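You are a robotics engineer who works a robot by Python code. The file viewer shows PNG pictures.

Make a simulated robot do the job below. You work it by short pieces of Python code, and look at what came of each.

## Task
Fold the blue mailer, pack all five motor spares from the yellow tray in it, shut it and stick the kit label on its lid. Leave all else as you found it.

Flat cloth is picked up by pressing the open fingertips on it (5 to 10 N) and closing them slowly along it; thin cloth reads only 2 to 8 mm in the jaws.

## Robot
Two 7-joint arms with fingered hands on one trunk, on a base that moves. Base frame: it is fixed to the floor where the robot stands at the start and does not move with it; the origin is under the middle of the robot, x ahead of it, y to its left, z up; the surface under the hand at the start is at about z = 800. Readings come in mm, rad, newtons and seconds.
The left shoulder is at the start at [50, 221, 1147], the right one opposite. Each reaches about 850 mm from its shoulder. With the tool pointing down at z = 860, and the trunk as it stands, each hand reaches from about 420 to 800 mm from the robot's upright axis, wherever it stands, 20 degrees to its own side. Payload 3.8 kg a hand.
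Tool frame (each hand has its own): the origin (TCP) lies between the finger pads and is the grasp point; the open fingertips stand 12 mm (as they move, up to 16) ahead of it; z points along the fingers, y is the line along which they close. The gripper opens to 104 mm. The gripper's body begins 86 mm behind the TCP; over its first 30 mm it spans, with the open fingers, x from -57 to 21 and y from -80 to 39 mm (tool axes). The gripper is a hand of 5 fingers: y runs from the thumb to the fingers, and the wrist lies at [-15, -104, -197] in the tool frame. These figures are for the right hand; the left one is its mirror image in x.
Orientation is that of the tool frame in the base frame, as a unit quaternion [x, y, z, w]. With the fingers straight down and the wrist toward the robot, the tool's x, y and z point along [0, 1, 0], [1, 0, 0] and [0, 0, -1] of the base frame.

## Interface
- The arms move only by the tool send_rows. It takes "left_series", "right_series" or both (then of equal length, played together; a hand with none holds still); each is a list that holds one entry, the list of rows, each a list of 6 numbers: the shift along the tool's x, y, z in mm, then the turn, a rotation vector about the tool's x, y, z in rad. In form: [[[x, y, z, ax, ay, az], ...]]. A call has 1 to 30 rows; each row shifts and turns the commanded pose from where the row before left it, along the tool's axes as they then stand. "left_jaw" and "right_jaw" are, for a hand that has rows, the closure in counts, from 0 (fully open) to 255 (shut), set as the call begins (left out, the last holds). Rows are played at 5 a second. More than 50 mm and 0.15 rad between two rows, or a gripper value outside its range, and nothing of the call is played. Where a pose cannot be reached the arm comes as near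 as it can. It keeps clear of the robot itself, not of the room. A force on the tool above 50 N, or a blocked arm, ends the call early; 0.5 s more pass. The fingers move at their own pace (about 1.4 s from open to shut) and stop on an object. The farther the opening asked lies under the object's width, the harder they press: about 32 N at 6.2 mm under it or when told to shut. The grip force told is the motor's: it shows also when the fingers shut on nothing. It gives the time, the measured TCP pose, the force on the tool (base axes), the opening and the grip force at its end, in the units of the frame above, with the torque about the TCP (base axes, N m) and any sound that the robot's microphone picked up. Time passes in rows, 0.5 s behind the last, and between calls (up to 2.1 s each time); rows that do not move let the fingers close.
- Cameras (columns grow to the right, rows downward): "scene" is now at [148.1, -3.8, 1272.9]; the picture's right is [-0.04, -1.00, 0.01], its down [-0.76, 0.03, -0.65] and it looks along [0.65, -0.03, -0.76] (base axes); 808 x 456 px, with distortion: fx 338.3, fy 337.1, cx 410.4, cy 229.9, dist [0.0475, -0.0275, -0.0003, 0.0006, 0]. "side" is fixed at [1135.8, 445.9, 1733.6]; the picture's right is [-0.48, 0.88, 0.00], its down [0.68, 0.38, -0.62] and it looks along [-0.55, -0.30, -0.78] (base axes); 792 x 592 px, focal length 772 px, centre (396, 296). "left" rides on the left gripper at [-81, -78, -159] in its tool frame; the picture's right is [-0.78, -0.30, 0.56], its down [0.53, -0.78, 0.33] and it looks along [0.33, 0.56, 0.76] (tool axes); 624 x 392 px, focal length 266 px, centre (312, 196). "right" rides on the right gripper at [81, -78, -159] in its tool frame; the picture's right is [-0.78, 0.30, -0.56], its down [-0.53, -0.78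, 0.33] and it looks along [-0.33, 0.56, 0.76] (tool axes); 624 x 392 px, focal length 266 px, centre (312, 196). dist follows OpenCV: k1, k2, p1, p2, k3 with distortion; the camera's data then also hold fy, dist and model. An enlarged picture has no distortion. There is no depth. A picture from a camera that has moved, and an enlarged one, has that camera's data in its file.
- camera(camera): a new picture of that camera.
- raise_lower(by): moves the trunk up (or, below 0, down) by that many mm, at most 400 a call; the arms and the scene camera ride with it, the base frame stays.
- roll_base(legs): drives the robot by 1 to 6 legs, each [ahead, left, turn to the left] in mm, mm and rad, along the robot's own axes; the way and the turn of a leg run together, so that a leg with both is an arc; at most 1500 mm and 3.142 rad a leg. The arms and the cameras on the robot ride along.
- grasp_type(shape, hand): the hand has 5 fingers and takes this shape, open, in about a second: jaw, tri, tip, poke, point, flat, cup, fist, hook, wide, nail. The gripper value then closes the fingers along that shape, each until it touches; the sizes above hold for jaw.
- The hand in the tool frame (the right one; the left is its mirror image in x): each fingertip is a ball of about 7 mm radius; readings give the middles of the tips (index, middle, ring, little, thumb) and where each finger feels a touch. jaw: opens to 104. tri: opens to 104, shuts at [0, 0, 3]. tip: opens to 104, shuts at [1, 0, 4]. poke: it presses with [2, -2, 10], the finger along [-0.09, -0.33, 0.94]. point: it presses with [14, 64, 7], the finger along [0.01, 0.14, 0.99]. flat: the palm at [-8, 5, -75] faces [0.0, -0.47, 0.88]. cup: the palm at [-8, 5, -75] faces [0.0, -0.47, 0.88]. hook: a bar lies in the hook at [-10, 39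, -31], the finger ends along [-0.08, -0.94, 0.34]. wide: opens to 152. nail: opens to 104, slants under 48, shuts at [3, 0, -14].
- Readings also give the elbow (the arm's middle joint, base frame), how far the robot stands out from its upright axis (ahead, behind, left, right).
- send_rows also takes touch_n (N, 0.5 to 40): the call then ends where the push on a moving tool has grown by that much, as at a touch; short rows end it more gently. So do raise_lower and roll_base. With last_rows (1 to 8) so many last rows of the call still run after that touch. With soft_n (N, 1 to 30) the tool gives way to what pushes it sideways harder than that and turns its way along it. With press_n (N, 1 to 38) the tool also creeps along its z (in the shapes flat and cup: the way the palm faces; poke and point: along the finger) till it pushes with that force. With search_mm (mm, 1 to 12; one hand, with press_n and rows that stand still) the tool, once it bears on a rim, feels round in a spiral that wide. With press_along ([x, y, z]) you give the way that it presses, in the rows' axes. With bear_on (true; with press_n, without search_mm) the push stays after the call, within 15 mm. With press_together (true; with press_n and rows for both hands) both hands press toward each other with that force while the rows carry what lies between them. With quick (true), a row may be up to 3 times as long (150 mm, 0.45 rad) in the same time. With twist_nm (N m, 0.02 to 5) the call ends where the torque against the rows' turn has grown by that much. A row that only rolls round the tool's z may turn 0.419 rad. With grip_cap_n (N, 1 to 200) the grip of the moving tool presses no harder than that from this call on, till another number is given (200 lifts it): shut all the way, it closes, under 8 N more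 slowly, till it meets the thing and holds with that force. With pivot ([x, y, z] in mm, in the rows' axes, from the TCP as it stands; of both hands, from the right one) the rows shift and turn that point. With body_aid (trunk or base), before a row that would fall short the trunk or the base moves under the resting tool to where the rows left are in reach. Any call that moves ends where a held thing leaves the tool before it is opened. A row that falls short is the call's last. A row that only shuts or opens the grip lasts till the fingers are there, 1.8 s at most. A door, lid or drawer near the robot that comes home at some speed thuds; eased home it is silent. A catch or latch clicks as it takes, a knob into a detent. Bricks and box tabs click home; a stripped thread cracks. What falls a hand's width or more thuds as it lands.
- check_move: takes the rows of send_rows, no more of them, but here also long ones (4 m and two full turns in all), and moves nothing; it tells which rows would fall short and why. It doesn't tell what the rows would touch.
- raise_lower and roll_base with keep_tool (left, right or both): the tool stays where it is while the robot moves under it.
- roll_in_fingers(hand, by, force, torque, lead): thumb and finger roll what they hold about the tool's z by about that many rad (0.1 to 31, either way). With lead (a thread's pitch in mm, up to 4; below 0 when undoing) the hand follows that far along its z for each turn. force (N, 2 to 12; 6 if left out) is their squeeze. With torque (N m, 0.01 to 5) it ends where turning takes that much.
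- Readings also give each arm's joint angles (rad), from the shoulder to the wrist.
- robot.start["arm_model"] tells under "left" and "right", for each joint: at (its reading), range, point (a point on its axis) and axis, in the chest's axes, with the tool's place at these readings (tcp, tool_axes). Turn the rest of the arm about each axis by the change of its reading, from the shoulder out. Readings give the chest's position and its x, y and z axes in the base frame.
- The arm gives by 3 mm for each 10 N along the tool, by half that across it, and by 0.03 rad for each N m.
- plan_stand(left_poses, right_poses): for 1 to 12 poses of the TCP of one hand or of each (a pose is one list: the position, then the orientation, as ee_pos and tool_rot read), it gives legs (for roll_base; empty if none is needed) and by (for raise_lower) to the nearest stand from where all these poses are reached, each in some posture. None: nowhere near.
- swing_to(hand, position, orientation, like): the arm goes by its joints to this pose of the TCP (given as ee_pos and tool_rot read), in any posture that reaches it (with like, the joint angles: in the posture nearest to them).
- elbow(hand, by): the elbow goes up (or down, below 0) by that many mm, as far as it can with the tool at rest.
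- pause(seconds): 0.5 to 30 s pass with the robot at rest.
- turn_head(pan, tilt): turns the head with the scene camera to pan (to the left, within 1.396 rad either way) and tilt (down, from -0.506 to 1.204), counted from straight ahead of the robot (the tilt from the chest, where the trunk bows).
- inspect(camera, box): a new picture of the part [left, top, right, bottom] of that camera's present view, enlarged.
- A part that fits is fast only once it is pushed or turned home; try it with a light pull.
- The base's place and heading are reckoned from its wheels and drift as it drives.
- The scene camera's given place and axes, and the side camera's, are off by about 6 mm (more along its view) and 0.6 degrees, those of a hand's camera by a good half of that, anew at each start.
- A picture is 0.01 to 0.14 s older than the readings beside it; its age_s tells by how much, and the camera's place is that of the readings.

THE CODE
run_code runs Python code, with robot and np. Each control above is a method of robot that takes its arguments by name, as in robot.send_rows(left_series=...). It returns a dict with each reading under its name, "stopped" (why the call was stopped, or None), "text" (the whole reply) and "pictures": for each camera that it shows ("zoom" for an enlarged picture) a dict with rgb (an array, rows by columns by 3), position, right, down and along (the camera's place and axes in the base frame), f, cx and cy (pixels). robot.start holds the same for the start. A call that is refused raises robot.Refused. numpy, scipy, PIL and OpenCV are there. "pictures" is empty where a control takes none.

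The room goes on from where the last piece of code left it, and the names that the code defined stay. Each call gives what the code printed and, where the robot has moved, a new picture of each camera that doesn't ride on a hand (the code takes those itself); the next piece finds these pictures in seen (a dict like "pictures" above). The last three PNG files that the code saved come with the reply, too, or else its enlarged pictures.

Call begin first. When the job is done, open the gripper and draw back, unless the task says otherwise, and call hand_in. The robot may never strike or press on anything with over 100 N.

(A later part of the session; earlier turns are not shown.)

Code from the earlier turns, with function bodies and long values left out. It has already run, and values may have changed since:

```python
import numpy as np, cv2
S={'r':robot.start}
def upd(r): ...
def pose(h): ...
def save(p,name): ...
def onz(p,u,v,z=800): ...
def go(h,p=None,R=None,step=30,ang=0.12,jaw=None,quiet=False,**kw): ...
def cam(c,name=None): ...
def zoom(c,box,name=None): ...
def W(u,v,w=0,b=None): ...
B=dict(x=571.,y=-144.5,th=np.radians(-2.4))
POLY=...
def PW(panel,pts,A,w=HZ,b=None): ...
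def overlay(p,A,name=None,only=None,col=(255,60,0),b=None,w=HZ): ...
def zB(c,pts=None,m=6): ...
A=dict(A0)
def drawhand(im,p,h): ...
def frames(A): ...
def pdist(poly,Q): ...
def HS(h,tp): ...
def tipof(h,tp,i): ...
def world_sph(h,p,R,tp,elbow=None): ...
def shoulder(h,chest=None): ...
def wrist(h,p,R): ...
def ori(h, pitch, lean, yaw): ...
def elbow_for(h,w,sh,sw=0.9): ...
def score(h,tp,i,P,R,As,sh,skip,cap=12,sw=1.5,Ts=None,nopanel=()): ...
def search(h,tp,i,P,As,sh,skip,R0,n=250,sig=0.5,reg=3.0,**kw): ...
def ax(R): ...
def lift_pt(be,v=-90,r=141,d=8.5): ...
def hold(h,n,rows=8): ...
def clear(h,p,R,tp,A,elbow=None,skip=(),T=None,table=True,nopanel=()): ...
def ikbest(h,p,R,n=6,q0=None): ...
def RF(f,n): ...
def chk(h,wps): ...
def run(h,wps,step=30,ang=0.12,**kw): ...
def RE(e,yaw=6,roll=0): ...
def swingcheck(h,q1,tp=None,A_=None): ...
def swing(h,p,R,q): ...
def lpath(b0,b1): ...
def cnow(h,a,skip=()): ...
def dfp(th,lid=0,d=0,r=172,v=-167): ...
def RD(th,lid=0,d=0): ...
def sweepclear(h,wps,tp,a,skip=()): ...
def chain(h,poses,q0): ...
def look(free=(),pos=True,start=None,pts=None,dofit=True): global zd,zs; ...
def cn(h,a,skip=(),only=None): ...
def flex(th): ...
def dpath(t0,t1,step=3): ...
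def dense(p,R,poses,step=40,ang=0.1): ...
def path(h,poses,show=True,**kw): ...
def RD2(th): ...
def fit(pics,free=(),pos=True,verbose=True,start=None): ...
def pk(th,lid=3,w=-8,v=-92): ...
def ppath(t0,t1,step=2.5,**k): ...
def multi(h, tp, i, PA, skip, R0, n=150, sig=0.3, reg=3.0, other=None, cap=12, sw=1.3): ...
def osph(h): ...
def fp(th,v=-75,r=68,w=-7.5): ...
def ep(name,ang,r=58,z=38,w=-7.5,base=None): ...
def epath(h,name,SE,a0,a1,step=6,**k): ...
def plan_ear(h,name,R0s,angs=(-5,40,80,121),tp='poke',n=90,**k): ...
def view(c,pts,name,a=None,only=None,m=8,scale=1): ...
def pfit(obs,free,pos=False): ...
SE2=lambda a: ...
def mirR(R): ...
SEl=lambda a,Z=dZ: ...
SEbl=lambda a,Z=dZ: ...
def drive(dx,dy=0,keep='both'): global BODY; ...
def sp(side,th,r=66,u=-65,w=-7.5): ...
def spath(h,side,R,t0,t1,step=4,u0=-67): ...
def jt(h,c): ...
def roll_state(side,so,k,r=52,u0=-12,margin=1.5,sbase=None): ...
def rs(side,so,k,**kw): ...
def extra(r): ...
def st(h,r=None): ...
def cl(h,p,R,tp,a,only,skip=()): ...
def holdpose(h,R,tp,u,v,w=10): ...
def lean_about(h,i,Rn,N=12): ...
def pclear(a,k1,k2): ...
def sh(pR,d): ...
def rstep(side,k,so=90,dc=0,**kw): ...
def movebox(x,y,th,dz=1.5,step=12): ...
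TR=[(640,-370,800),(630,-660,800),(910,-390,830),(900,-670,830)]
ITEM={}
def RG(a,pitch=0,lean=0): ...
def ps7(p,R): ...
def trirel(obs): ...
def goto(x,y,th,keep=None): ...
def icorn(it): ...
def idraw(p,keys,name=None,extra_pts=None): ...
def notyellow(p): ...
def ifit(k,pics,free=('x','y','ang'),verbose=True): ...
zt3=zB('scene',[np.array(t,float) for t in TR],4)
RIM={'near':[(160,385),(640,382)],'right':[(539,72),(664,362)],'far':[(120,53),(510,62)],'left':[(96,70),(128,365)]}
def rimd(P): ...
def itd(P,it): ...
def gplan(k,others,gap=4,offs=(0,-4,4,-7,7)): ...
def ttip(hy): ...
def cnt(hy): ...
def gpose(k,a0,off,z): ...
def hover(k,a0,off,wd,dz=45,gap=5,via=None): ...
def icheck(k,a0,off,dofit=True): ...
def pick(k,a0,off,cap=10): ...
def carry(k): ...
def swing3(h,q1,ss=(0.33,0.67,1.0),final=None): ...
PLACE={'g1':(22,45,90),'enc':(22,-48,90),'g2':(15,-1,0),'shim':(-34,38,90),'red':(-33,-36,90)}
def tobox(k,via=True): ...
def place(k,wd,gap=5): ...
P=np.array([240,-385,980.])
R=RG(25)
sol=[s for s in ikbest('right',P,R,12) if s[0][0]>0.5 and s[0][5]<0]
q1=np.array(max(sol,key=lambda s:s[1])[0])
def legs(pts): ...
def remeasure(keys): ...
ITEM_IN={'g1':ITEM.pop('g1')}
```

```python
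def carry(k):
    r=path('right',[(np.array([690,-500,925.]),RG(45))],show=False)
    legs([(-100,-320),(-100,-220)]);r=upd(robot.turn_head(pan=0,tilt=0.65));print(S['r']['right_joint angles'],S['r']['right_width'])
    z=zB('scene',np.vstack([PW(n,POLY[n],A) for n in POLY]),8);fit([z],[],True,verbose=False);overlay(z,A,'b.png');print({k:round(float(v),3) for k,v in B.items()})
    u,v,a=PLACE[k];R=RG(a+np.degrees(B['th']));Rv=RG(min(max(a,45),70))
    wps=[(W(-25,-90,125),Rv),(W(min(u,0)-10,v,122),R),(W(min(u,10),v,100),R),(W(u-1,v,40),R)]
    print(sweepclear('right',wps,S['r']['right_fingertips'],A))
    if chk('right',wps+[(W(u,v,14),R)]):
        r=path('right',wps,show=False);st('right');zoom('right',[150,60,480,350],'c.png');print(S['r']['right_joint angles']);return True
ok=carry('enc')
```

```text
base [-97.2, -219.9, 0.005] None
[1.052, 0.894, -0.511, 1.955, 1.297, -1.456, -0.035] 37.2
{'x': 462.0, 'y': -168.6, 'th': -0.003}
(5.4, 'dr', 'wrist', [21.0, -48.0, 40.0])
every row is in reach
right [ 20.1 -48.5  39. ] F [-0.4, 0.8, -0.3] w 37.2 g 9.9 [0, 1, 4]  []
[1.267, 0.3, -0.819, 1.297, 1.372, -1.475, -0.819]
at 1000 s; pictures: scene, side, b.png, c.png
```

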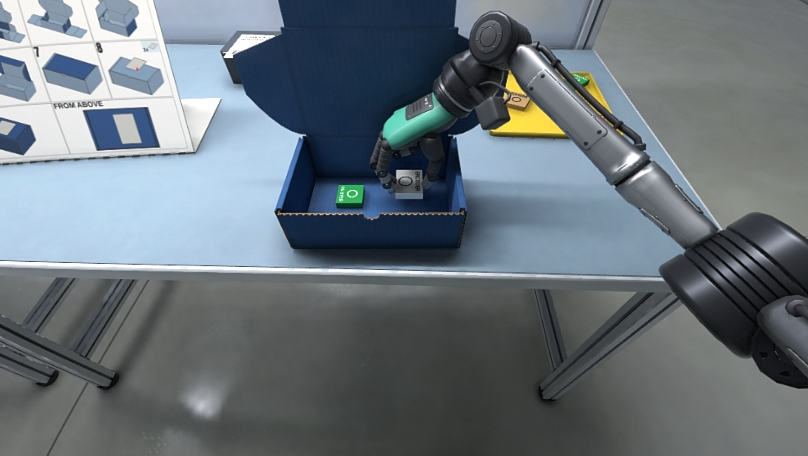

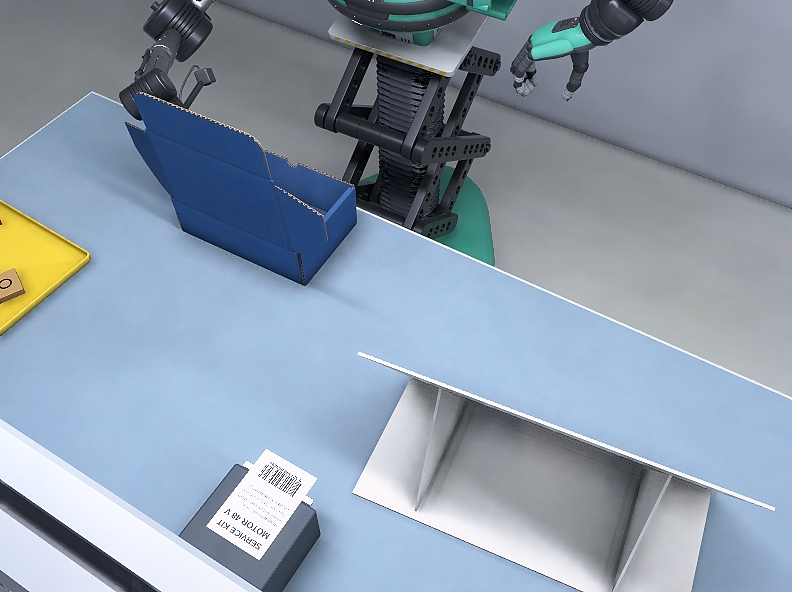

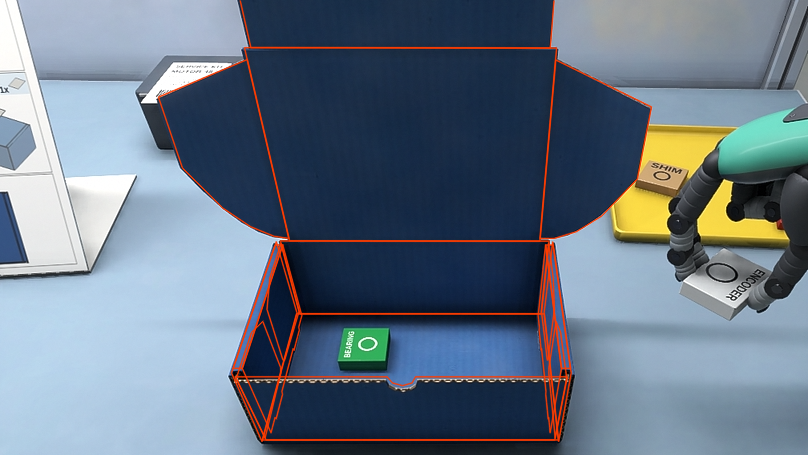

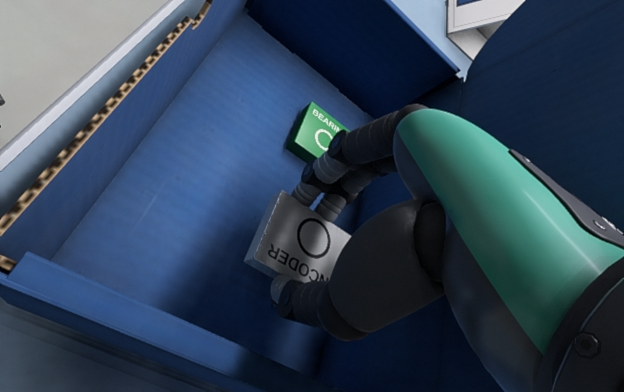

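```python
place('enc',42)
ITEM_IN['enc']=ITEM.pop('enc')
def back_to_tray():
    r=path('right',[(W(-30,-100,130),RG(60)),(np.array([433,-400,930.]),RG(45))],show=False)
    z=zB('scene',[W(-80,-120,0),W(80,120,80),W(-80,120,80),W(80,-120,0)],4);save(z,'b.png')
    legs([(-100,-320),(120,-320)]);legs([(153,-320)]);r=upd(robot.turn_head(pan=-0.25,tilt=0.7));print(S['r']['right_joint angles'])
back_to_tray()
z=zB('scene',[np.array(t,float) for t in TR],4)
o=np.array([[ITEM[k]['x'],ITEM[k]['y']] for k in ITEM]);O0={'shim':(772.0,-452.4),'g2':(849.2,-602.7),'red':(689.3,-588.6)}
for k in ITEM: ifit(k,[z])
d=np.mean([[ITEM[k]['x']-O0[k][0],ITEM[k]['y']-O0[k][1]] for k in ITEM],0);print('drift',d)
RL0={k:np.array([onz(zt3,*q,812)[:2] for q in v]) for k,v in RIM.items()};RL={k:v+d for k,v in RL0.items()}
print([tuple(float(x) for x in g) for g in gplan('g2',ITEM,offs=(0,4,6,8))[:6]])
hover('g2',41,6,42,gap=4)
```

```text
right [ 22.5 -48.   16.2] F [-0.6, -0.5, 1.2] w 37.2 g 10.0 [0, 1, 4] stopped in row 4 (right hand): the force on the tool changed by as much as was asked; the commanded pose now lies on the row's line, as far along as the tool got []
right [ 22.3 -47.9  14.7] F [-0.9, -0.6, 0.1] w 50.9 g 0.1 [4]  []
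right [-20.5 -48.  130.1] F [-0.6, -0.3, 0.6] w 50.2 g 0.2 []  []
base [121.1, -317.7, 0.015] None
base [150.0, -322.8, 0.012] None
[1.051, 0.867, -0.483, 1.958, 1.286, -1.499, -0.03]
shim {'x': 773.4, 'y': -445.4, 'ang': -27.7, 'd': 50.0, 'w': 50.0, 'h': 10.5} cost 0.03
g2 {'x': 851.2, 'y': -595.3, 'ang': -50.4, 'd': 42.0, 'w': 42.0, 'h': 13.0} cost 0.1
red {'x': 691.6, 'y': -582.2, 'ang': -11.5, 'd': 44.0, 'w': 44.0, 'h': 10.5} cost 0.028
drift [1.89636584 6.92060144]
[(8.4, 130.0, 0.0, 42.0, 713.0), (7.9, 130.0, 4.0, 42.0, 711.0), (6.8, 40.0, 8.0, 42.0, 564.0), (6.5, 130.0, 6.0, 42.0, 710.0), (5.4, 40.0, 6.0, 42.0, 565.0), (5.1, 130.0, 8.0, 42.0, 708.0)]
every row is in reach
g2 {'x': 852.4, 'y': -595.3, 'ang': -50.8, 'd': 42.0, 'w': 42.0, 'h': 13.0} cost 0.037
shift 1.1 0.0
tip room [np.float64(16.8), np.float64(4.9), np.float64(14.7)] to item [np.float64(2.5), np.float64(3.7), np.float64(4.7)]
at 1015 s; pictures: scene, side, c.png, b.png, a.png
```

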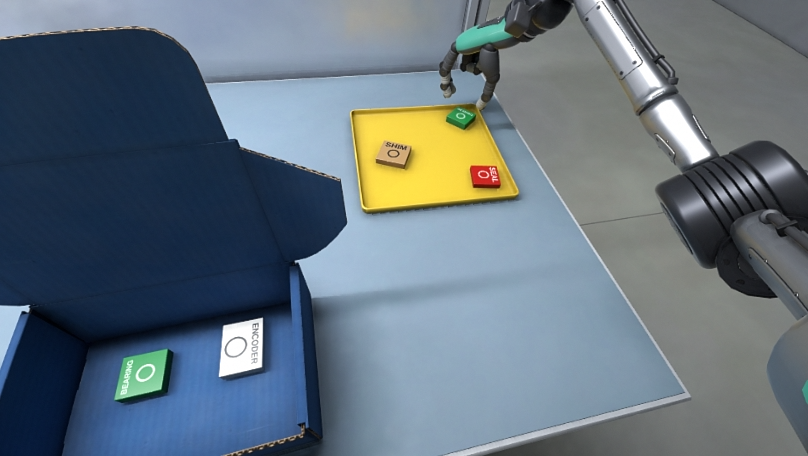

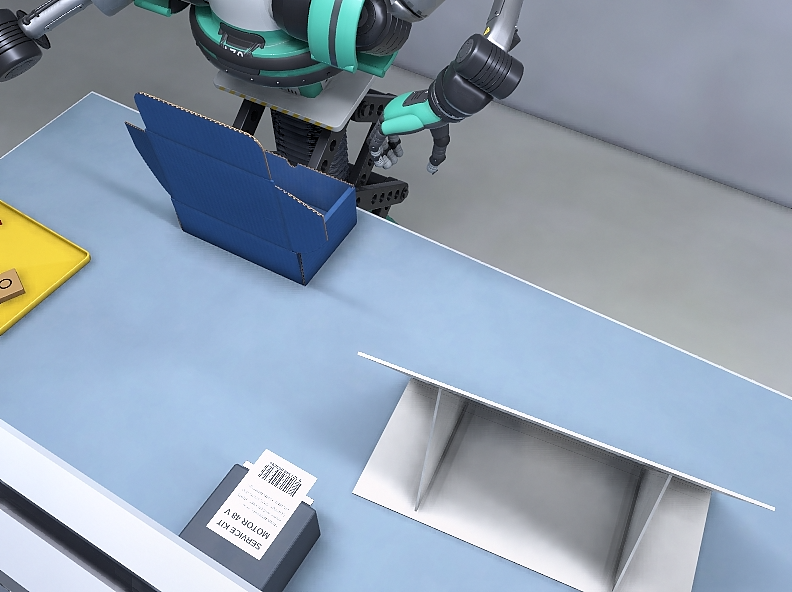

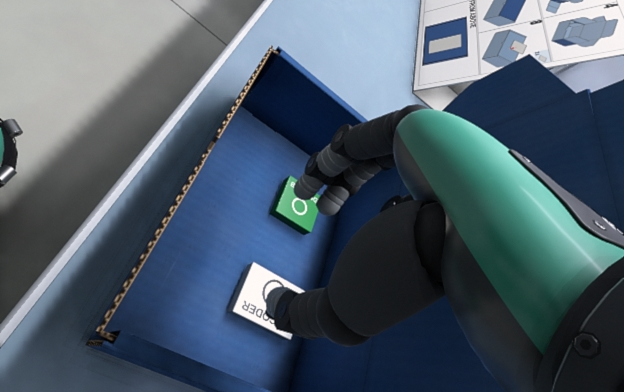

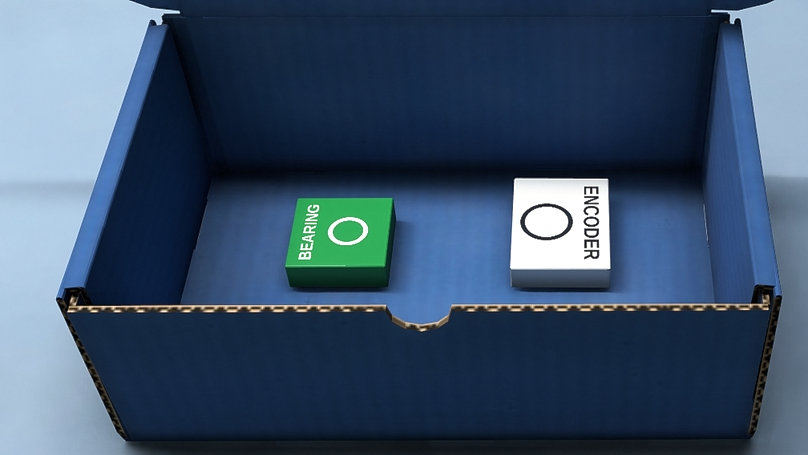

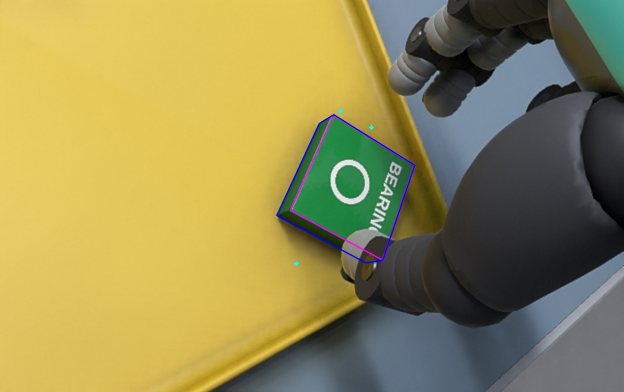

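```python
ok=pick('g2',41,5)
```

```text
xy err [0.4 0.6]
down at [-0.2  0.2  1.2] stopped in row 5 (right hand): the force on the tool changed by as much as was asked; the commanded pose now lies on the row's line, as far along as the tool got [0.4, 0.3, 1.6] [None, [-12.5, 41.6, 2.1], None, None, [3.8, -35.9, 11.3]]
grip 37.6 9.7 [-0.4, -0.2, 0.7] [[8.2, 20.0, 4.0], [-9.1, 20.7, 2.9], None, None, [-0.2, -21.2, 3.3]]
lifted 37.6 10.6 None
at 1022 s; pictures: scene, side, a.png
```

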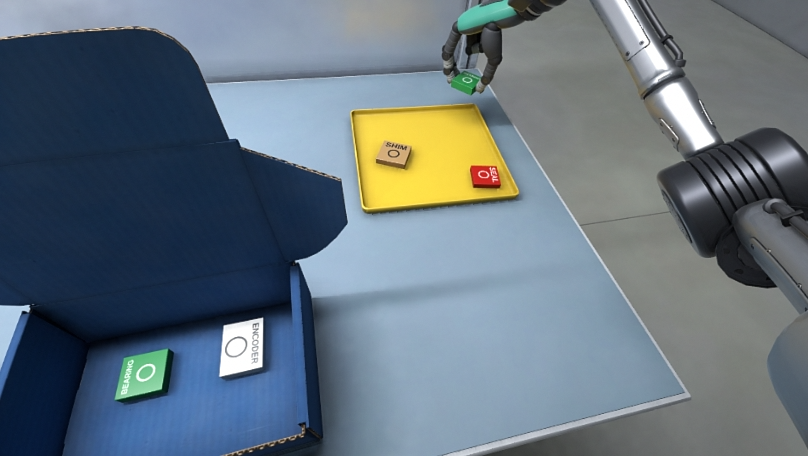

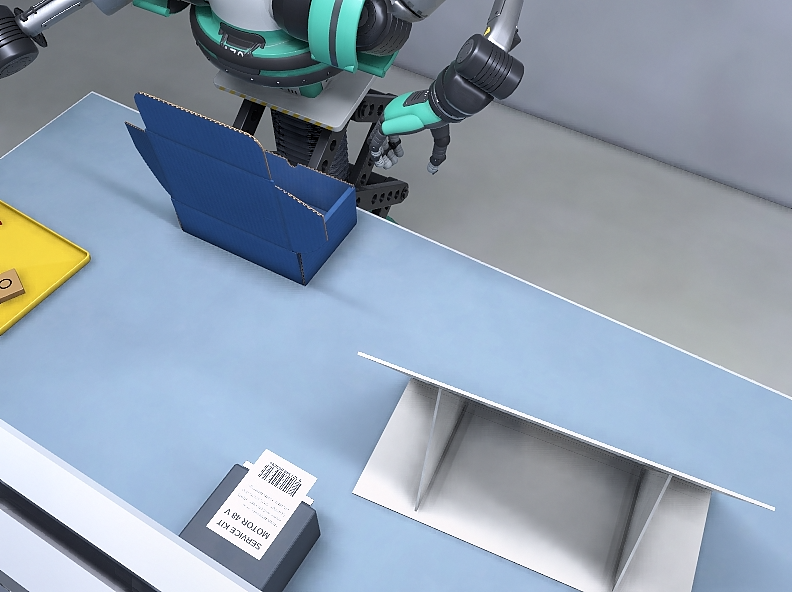

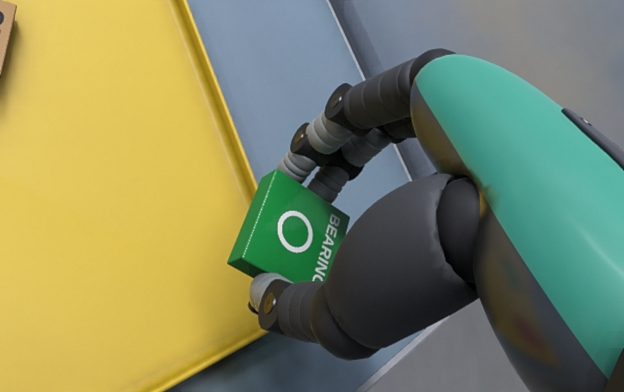

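```python
PLACE['g2']=(15,4.5,0)
ok=carry('g2')
z=zB('scene',[W(-80,-120,0),W(80,120,80),W(-80,120,80),W(80,-120,0)],4);save(z,'a.png')
```

```text
base [-94.8, -215.4, 0.01] None
[1.035, 0.836, -0.478, 1.93, 1.253, -1.501, -0.052] 37.1
{'x': 463.0, 'y': -165.2, 'th': -0.003}
(3.6, 'b', 'f1', [14.0, 5.0, 40.0])
every row is in reach
right [13.6  4.  40.1] F [0.9, 0.4, -0.3] w 37.1 g 10.5 [0, 1, 4]  []
[1.368, 0.22, -1.196, 1.614, 0.531, -1.613, 1.171]
at 1031 s; pictures: scene, side, b.png, c.png, a.png
```

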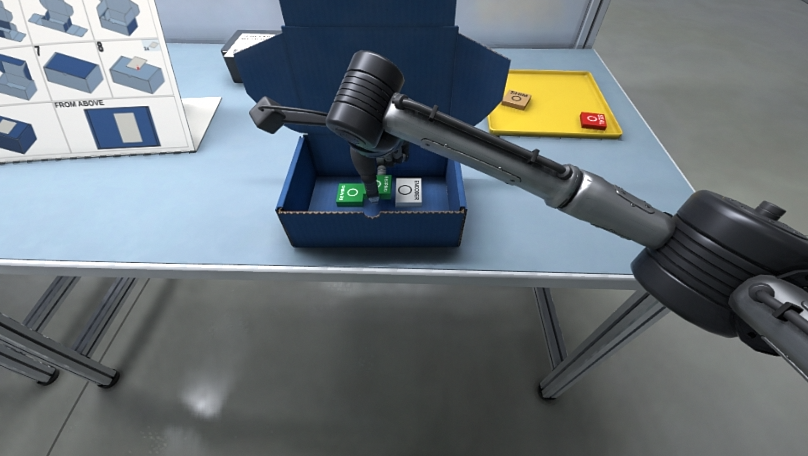

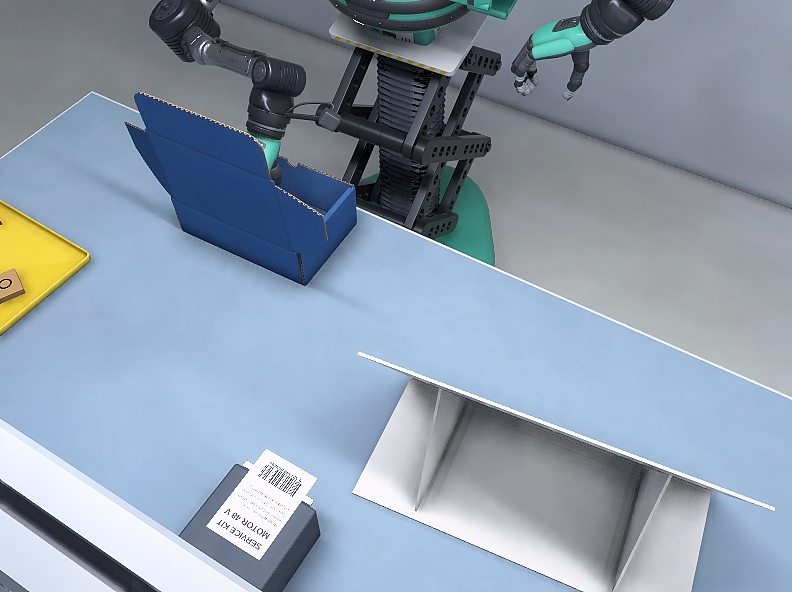

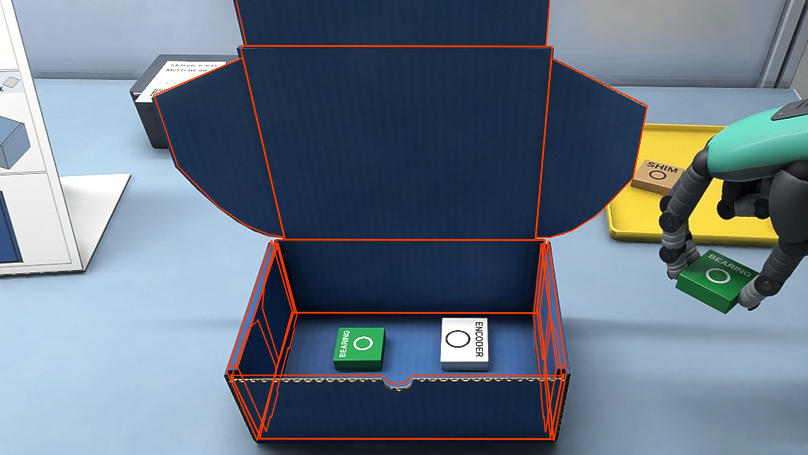

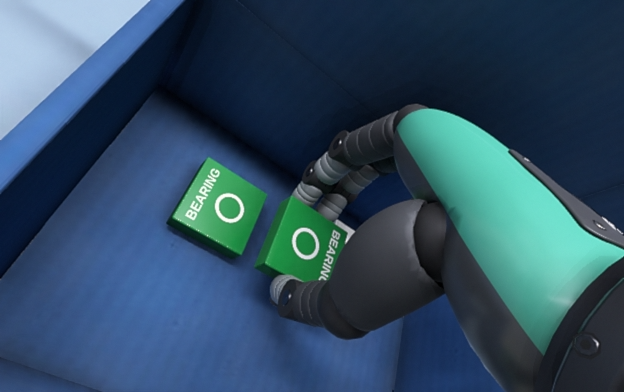

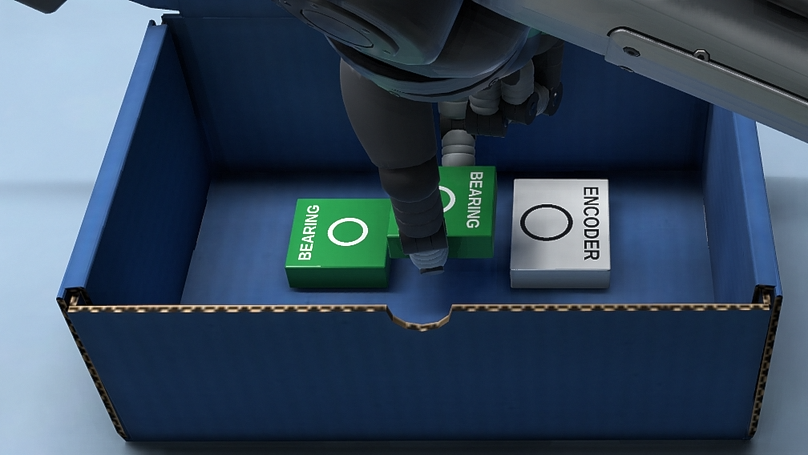

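```python
PLACE['g2']=(15,3.5,0)
place('g2',42,gap=4)
ITEM_IN['g2']=ITEM.pop('g2')
back_to_tray()
def refit():
    global RL
    z=zB('scene',[np.array(t,float) for t in TR],4)
    for k in ITEM: ifit(k,[z])
    d=np.mean([[ITEM[k]['x']-O0[k][0],ITEM[k]['y']-O0[k][1]] for k in ITEM],0);print('drift',d);RL={k:v+d for k,v in RL0.items()}
refit()
hover('shim',62,0,50)
```

```text
right [15.7  3.6 15.3] F [0.2, -0.3, 1.3] w 37.5 g 10.2 [0, 1, 4] stopped in row 4 (right hand): the force on the tool changed by as much as was asked; the commanded pose now lies on the row's line, as far along as the tool got []
right [15.7  3.6 15.1] F [-0.9, 0.7, 0.2] w 48.8 g 0.0 [1, 4]  []
right [-20.1   2.6 129.2] F [-0.6, 0.5, -0.4] w 48.3 g 0.0 []  []
base [119.2, -325.7, 0.016] None
base [152.6, -318.7, 0.014] None
[1.229, 1.035, -0.744, 1.962, 1.419, -1.328, 0.005]
shim {'x': 775.6, 'y': -444.4, 'ang': -27.1, 'd': 50.0, 'w': 50.0, 'h': 10.5} cost 0.03
red {'x': 694.0, 'y': -581.6, 'ang': -12.9, 'd': 44.0, 'w': 44.0, 'h': 10.5} cost 0.027
drift [4.11148109 7.50190649]
every row is in reach
shim {'x': 778.2, 'y': -443.8, 'ang': -28.3, 'd': 50.0, 'w': 50.0, 'h': 10.5} cost 0.031
shift 2.6 0.6
tip room [np.float64(17.8), np.float64(23.9), np.float64(88.5)] to item [np.float64(3.2), np.float64(4.4), np.float64(4.9)]
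at 1047 s; pictures: scene, side, c.png, b.png, a.png
```

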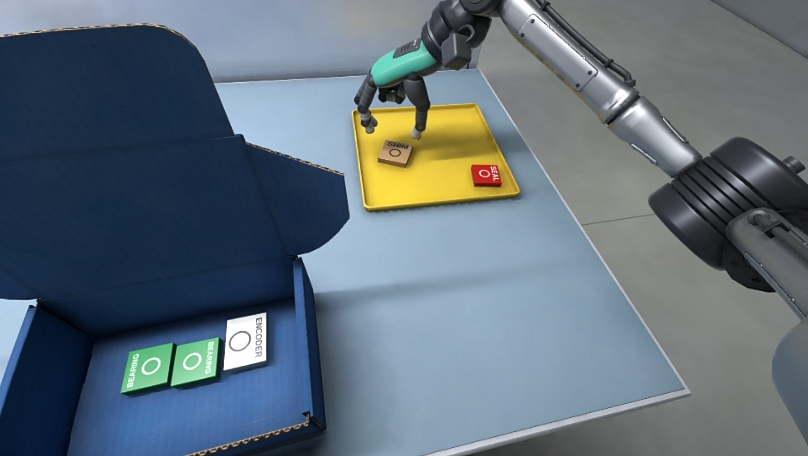

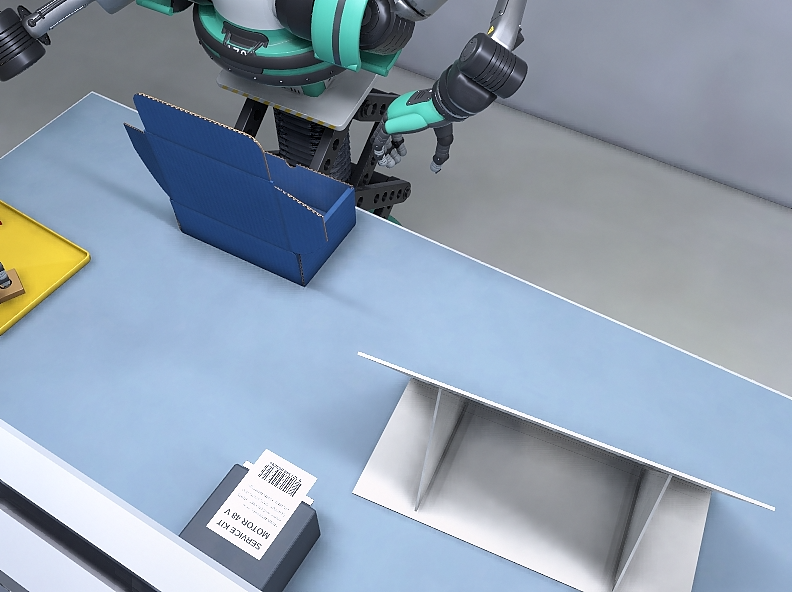

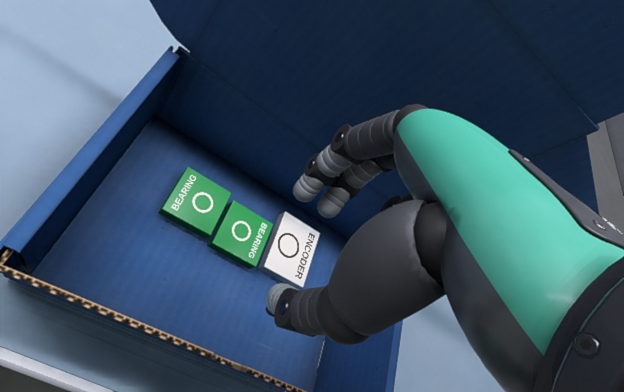

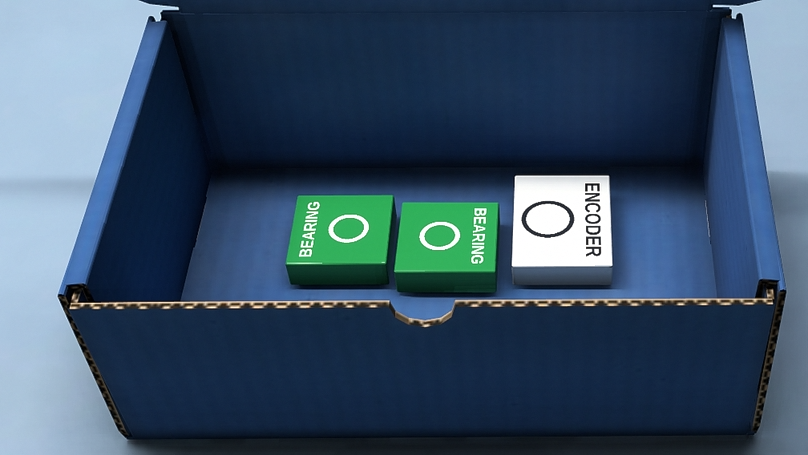

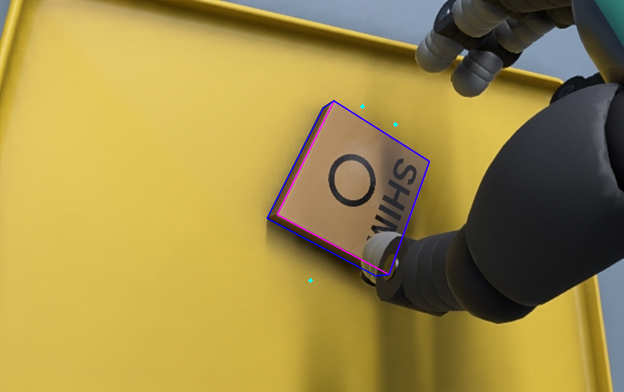

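```python
PLACE['shim']=(-34,39,90)
if pick('shim',62,0):
    ok=carry('shim')
    z=zB('scene',[W(-80,-120,0),W(80,120,80),W(-80,120,80),W(80,-120,0)],4);save(z,'a.png')
```

```text
xy err [-0.6 -1.4]
down at [-0.2  1.6  0.6] stopped in row 5 (right hand): the force on the tool changed by as much as was asked; the commanded pose now lies on the row's line, as far along as the tool got [-0.1, -0.2, 1.2] [None, [-13.4, 35.3, 12.0], None, None, None]
grip 44.2 10.3 [-0.3, 0.5, 0.2] [[9.2, 24.5, 4.0], [-7.8, 24.4, 4.1], None, None, [-0.3, -26.2, 2.8]]
lifted 44.1 9.8 None
base [-102.4, -219.8, 0.006] None
[1.204, 0.993, -0.719, 1.92, 1.382, -1.344, -0.016] 43.8
{'x': 464.0, 'y': -165.8, 'th': 0.007}
(11.8, 'il', 'f1', [-35.0, 39.0, 40.0])
every row is in reach
right [-36.1  41.   38.8] F [0.0, -0.6, -0.1] w 43.9 g 10.0 [0, 1, 4]  []
[1.319, 0.223, -1.021, 1.377, 1.384, -1.328, -0.623]
at 1062 s; pictures: scene, side, b.png, c.png, a.png
```

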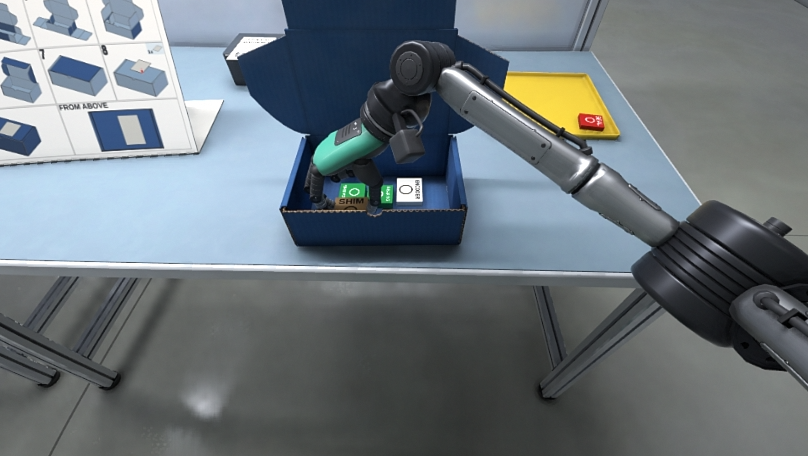

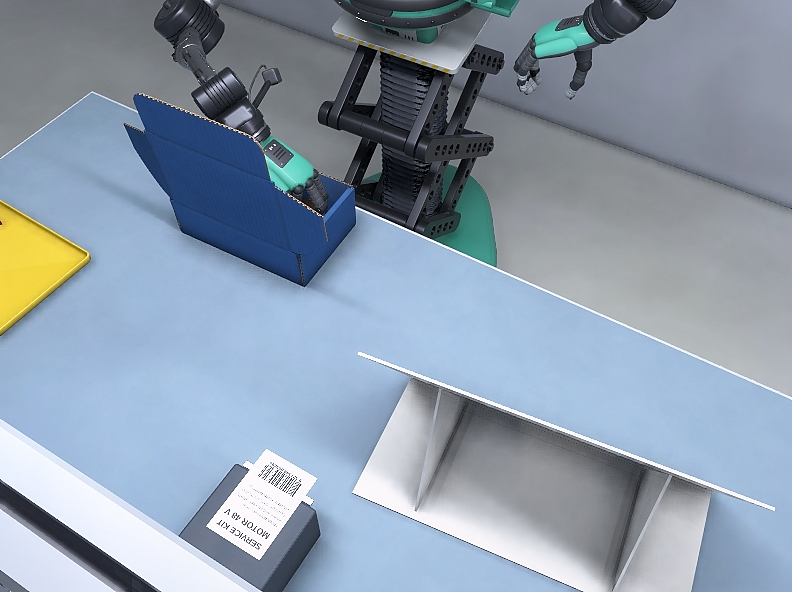

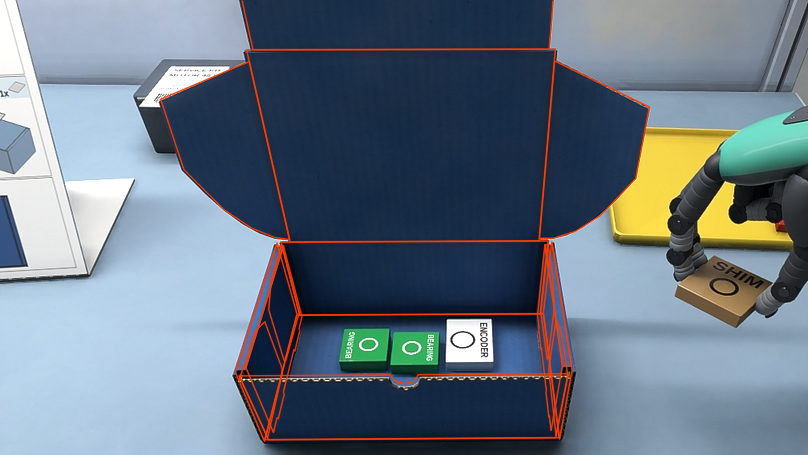

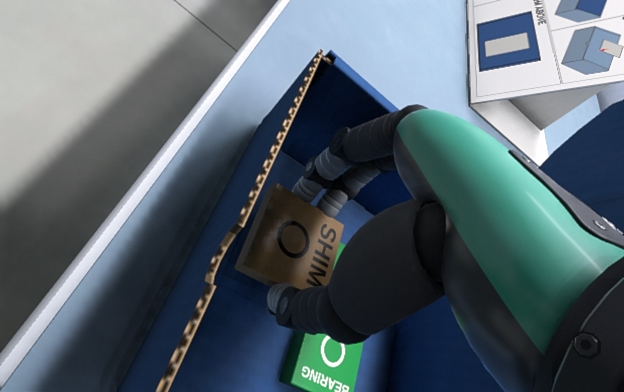

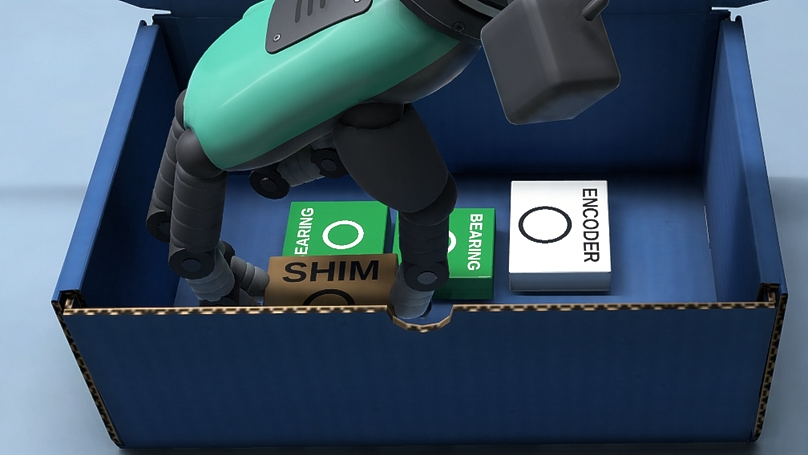

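```python
PLACE['shim']=(-33.5,39,90)
place('shim',50,gap=4)
ITEM_IN['shim']=ITEM.pop('shim')
r=path('right',[(W(-30,-100,130),RG(60)),(np.array([433,-400,930.]),RG(45))],show=False)
legs([(-100,-320),(60,-320)]);r=upd(robot.turn_head(pan=-0.3,tilt=0.7));print(S['r']['right_joint angles'],pose('right')[0])
refit();print([tuple(float(x) for x in g) for g in gplan('red',ITEM,offs=(0,3,6))[:4]])
hover('red',-13,2,44,gap=4,via=[(np.array([680,-560,930.]),RG(10))]);print(S['r']['right_joint angles'])
```

```text
right [-34.6  37.9  15. ] F [0.5, 0.4, 0.9] w 44.0 g 10.6 [0, 1, 4] stopped in row 4 (right hand): the force on the tool changed by as much as was asked; the commanded pose now lies on the row's line, as far along as the tool got []
right [-34.9  38.3  15.5] F [-0.2, -0.3, 1.2] w 57.4 g 0.0 [1]  []
right [-55.6  41.1 131.5] F [0.2, 0.1, -0.5] w 57.4 g 0.1 []  []
base [59.8, -315.5, 0.007] None
[1.171, 0.988, -0.67, 1.925, 1.386, -1.363, -0.031] [ 598.3 -498.2  929.2]
red {'x': 693.7, 'y': -580.6, 'ang': -12.6, 'd': 44.0, 'w': 44.0, 'h': 10.5} cost 0.042
drift [4.42235528 8.00171712]
[(6.9, -13.0, 6.0, 44.0, 459.0), (6.5, -13.0, 3.0, 44.0, 458.0), (6.1, -13.0, 0.0, 44.0, 458.0), (1.4, 77.0, 6.0, 44.0, 566.0)]
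every row is in reach
red {'x': 694.7, 'y': -581.7, 'ang': -12.7, 'd': 44.0, 'w': 44.0, 'h': 10.5} cost 0.014
shift 1.0 -1.1
tip room [np.float64(39.1), np.float64(21.1), np.float64(7.5)] to item [np.float64(2.8), np.float64(2.5), np.float64(3.4)]
[1.183, 0.862, -0.827, 1.702, 0.723, -1.421, 0.838]
at 1077 s; pictures: scene, side, c.png, a.png
```

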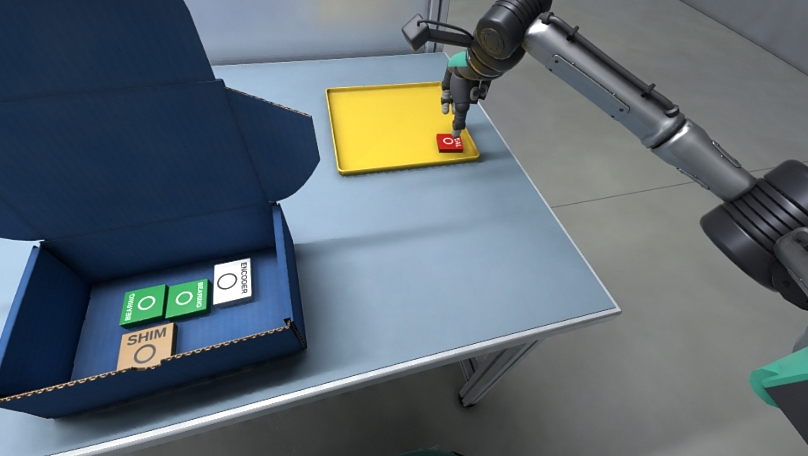

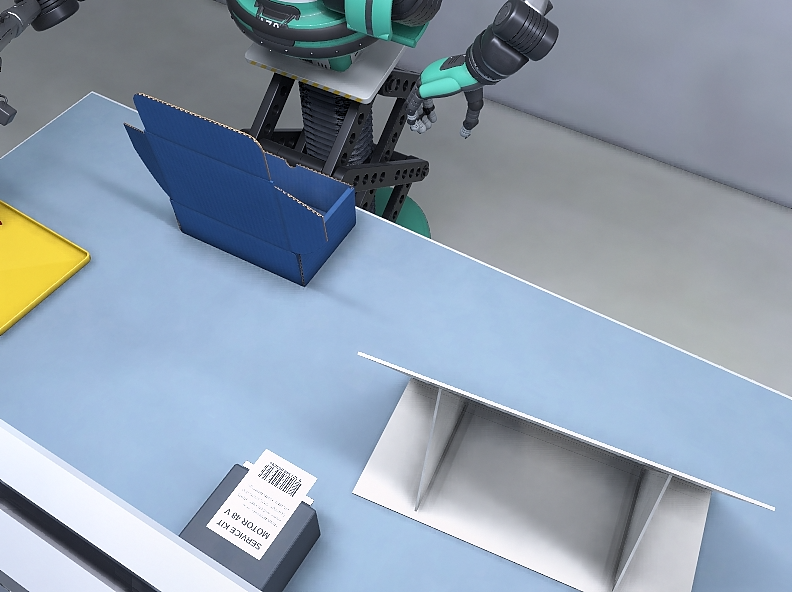

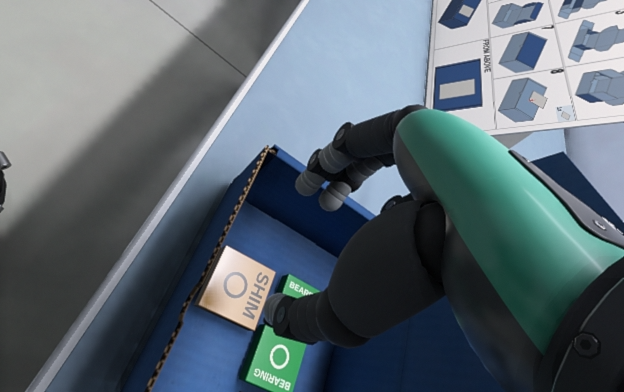

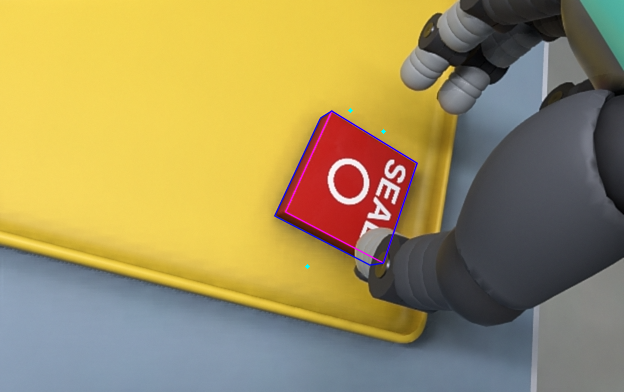

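```python
PLACE['red']=(-33,-41,90)
def carry(k):
    bx=S['r']['robot x, y, heading'][0]
    r=path('right',[(np.array([bx+538,-500,925.]),RG(45))],show=False)
    legs([(-100,-320),(-100,-220)]);r=upd(robot.turn_head(pan=0,tilt=0.65));print(S['r']['right_joint angles'],S['r']['right_width'])
    z=zB('scene',np.vstack([PW(n,POLY[n],A) for n in POLY]),8);fit([z],[],True,verbose=False);overlay(z,A,'b.png');print({k:round(float(v),3) for k,v in B.items()})
    u,v,a=PLACE[k];R=RG(a+np.degrees(B['th']));Rv=RG(min(max(a,45),70))
    wps=[(W(-25,-90,125),Rv),(W(u,v,122),R),(W(u,v,100),R),(W(u,v,40),R)]
    print(sweepclear('right',wps,S['r']['right_fingertips'],A))
    if chk('right',wps+[(W(u,v,14),R)]):
        r=path('right',wps,show=False);st('right');zoom('right',[150,60,480,350],'c.png');print(S['r']['right_joint angles']);return True
if pick('red',-13,2):
    ok=carry('red')
```

```text
xy err [1.5 0.4]
down at [-0.1 -0.6  1. ] stopped in row 6 (right hand): the force on the tool changed by as much as was asked; the commanded pose now lies on the row's line, as far along as the tool got [-0.9, 0.3, 0.9] [[12.8, 33.0, 11.9], None, None, None, [4.9, -37.8, 12.5]]
grip 38.8 9.8 [0.6, -0.2, -0.5] [[8.9, 20.7, 3.7], [-8.4, 21.3, 4.4], None, None, [0.5, -23.5, 2.5]]
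lifted 38.7 9.8 None
base [-102.0, -219.3, 0.014] None
[1.161, 0.997, -0.674, 1.941, 1.381, -1.347, -0.024] 38.7
{'x': 463.0, 'y': -164.8, 'th': 0.007}
(21.3, 'tr', 'th', [-33.0, -41.0, 60.0])
every row is in reach
right [-33.  -41.4  39.3] F [0.0, 1.2, 0.2] w 38.7 g 9.9 [0, 1, 4]  []
[1.253, 0.421, -0.939, 1.529, 1.442, -1.391, -0.679]
at 1092 s; pictures: scene, side, a.png, b.png, c.png
```

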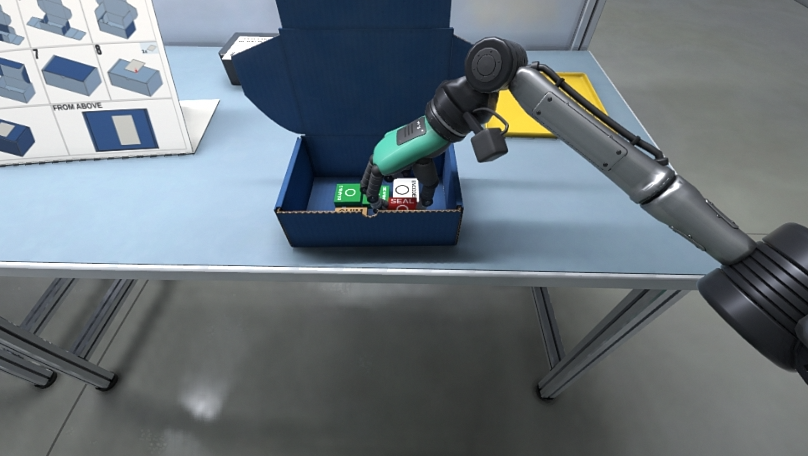

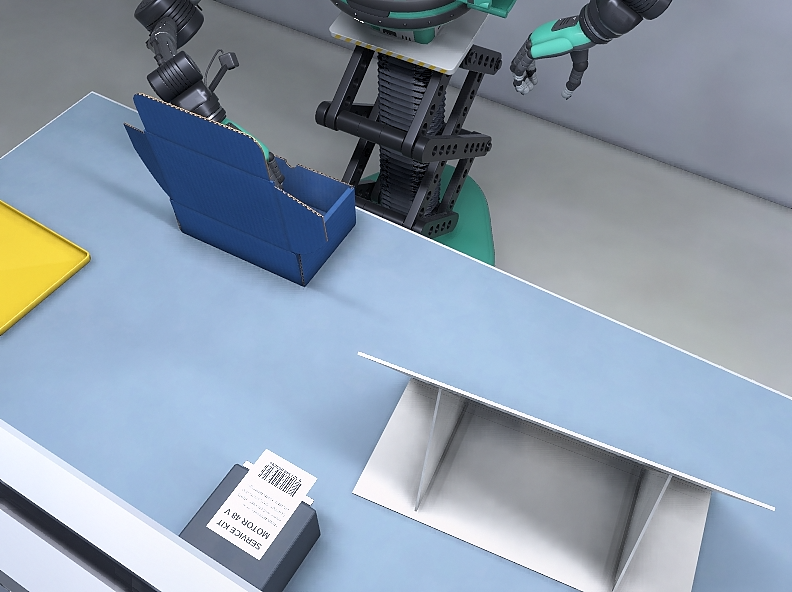

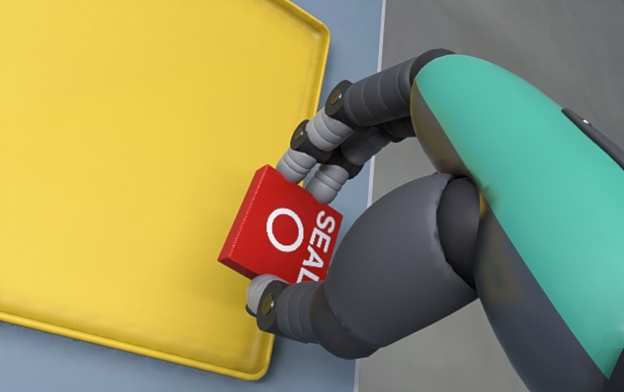

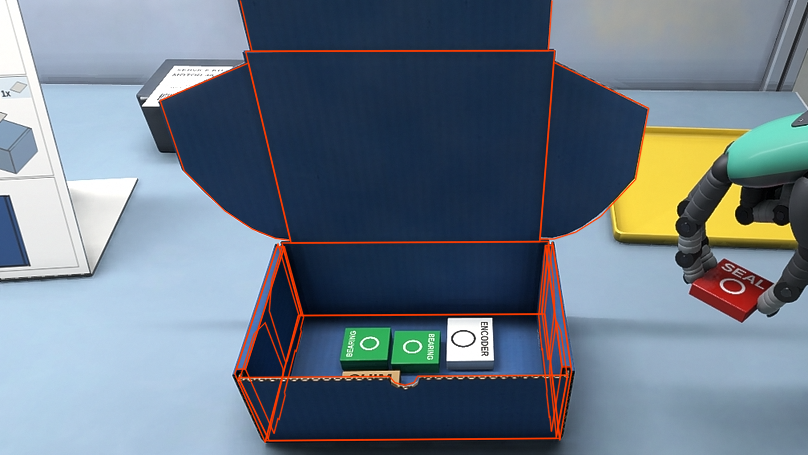

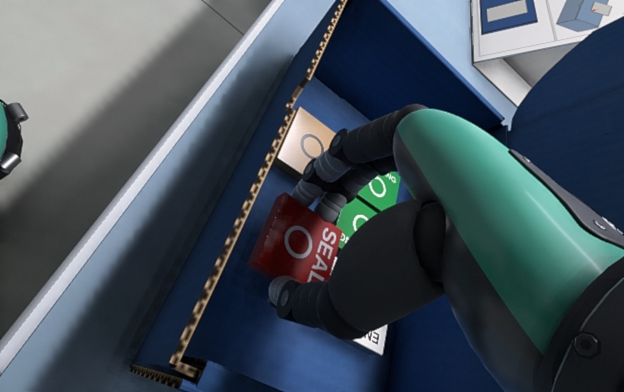

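```python
place('red',44,gap=4)
r=path('right',[(W(-20,-90,150),RG(80))],show=False);zoom('right',[120,60,460,380],'a.png')
r=path('right',[(np.array([400,-420,960.]),RG(60))],show=False)
r=upd(robot.turn_head(pan=0.6,tilt=0.45));z=cam('scene');save(z,'b.png')
BP=np.array([(609,175,800),(574,597,800),(757,188,1063),(722,610,1063)],float)
z=zB('scene',BP,2);save(z,'c.png')
```

```text
right [-33.3 -40.8  14.7] F [0.7, -0.2, 0.8] w 39.2 g 10.2 [0, 1, 4] stopped in row 4 (right hand): the force on the tool changed by as much as was asked; the commanded pose now lies on the row's line, as far along as the tool got []
right [-33.3 -40.9  14.5] F [-0.3, -0.6, 1.4] w 51.3 g 0.0 [4]  []
right [-54.  -40.3 129.8] F [0.1, -0.3, -0.6] w 50.6 g 0.1 []  []
at 1102 s; pictures: scene, side, a.png, b.png, c.png
```

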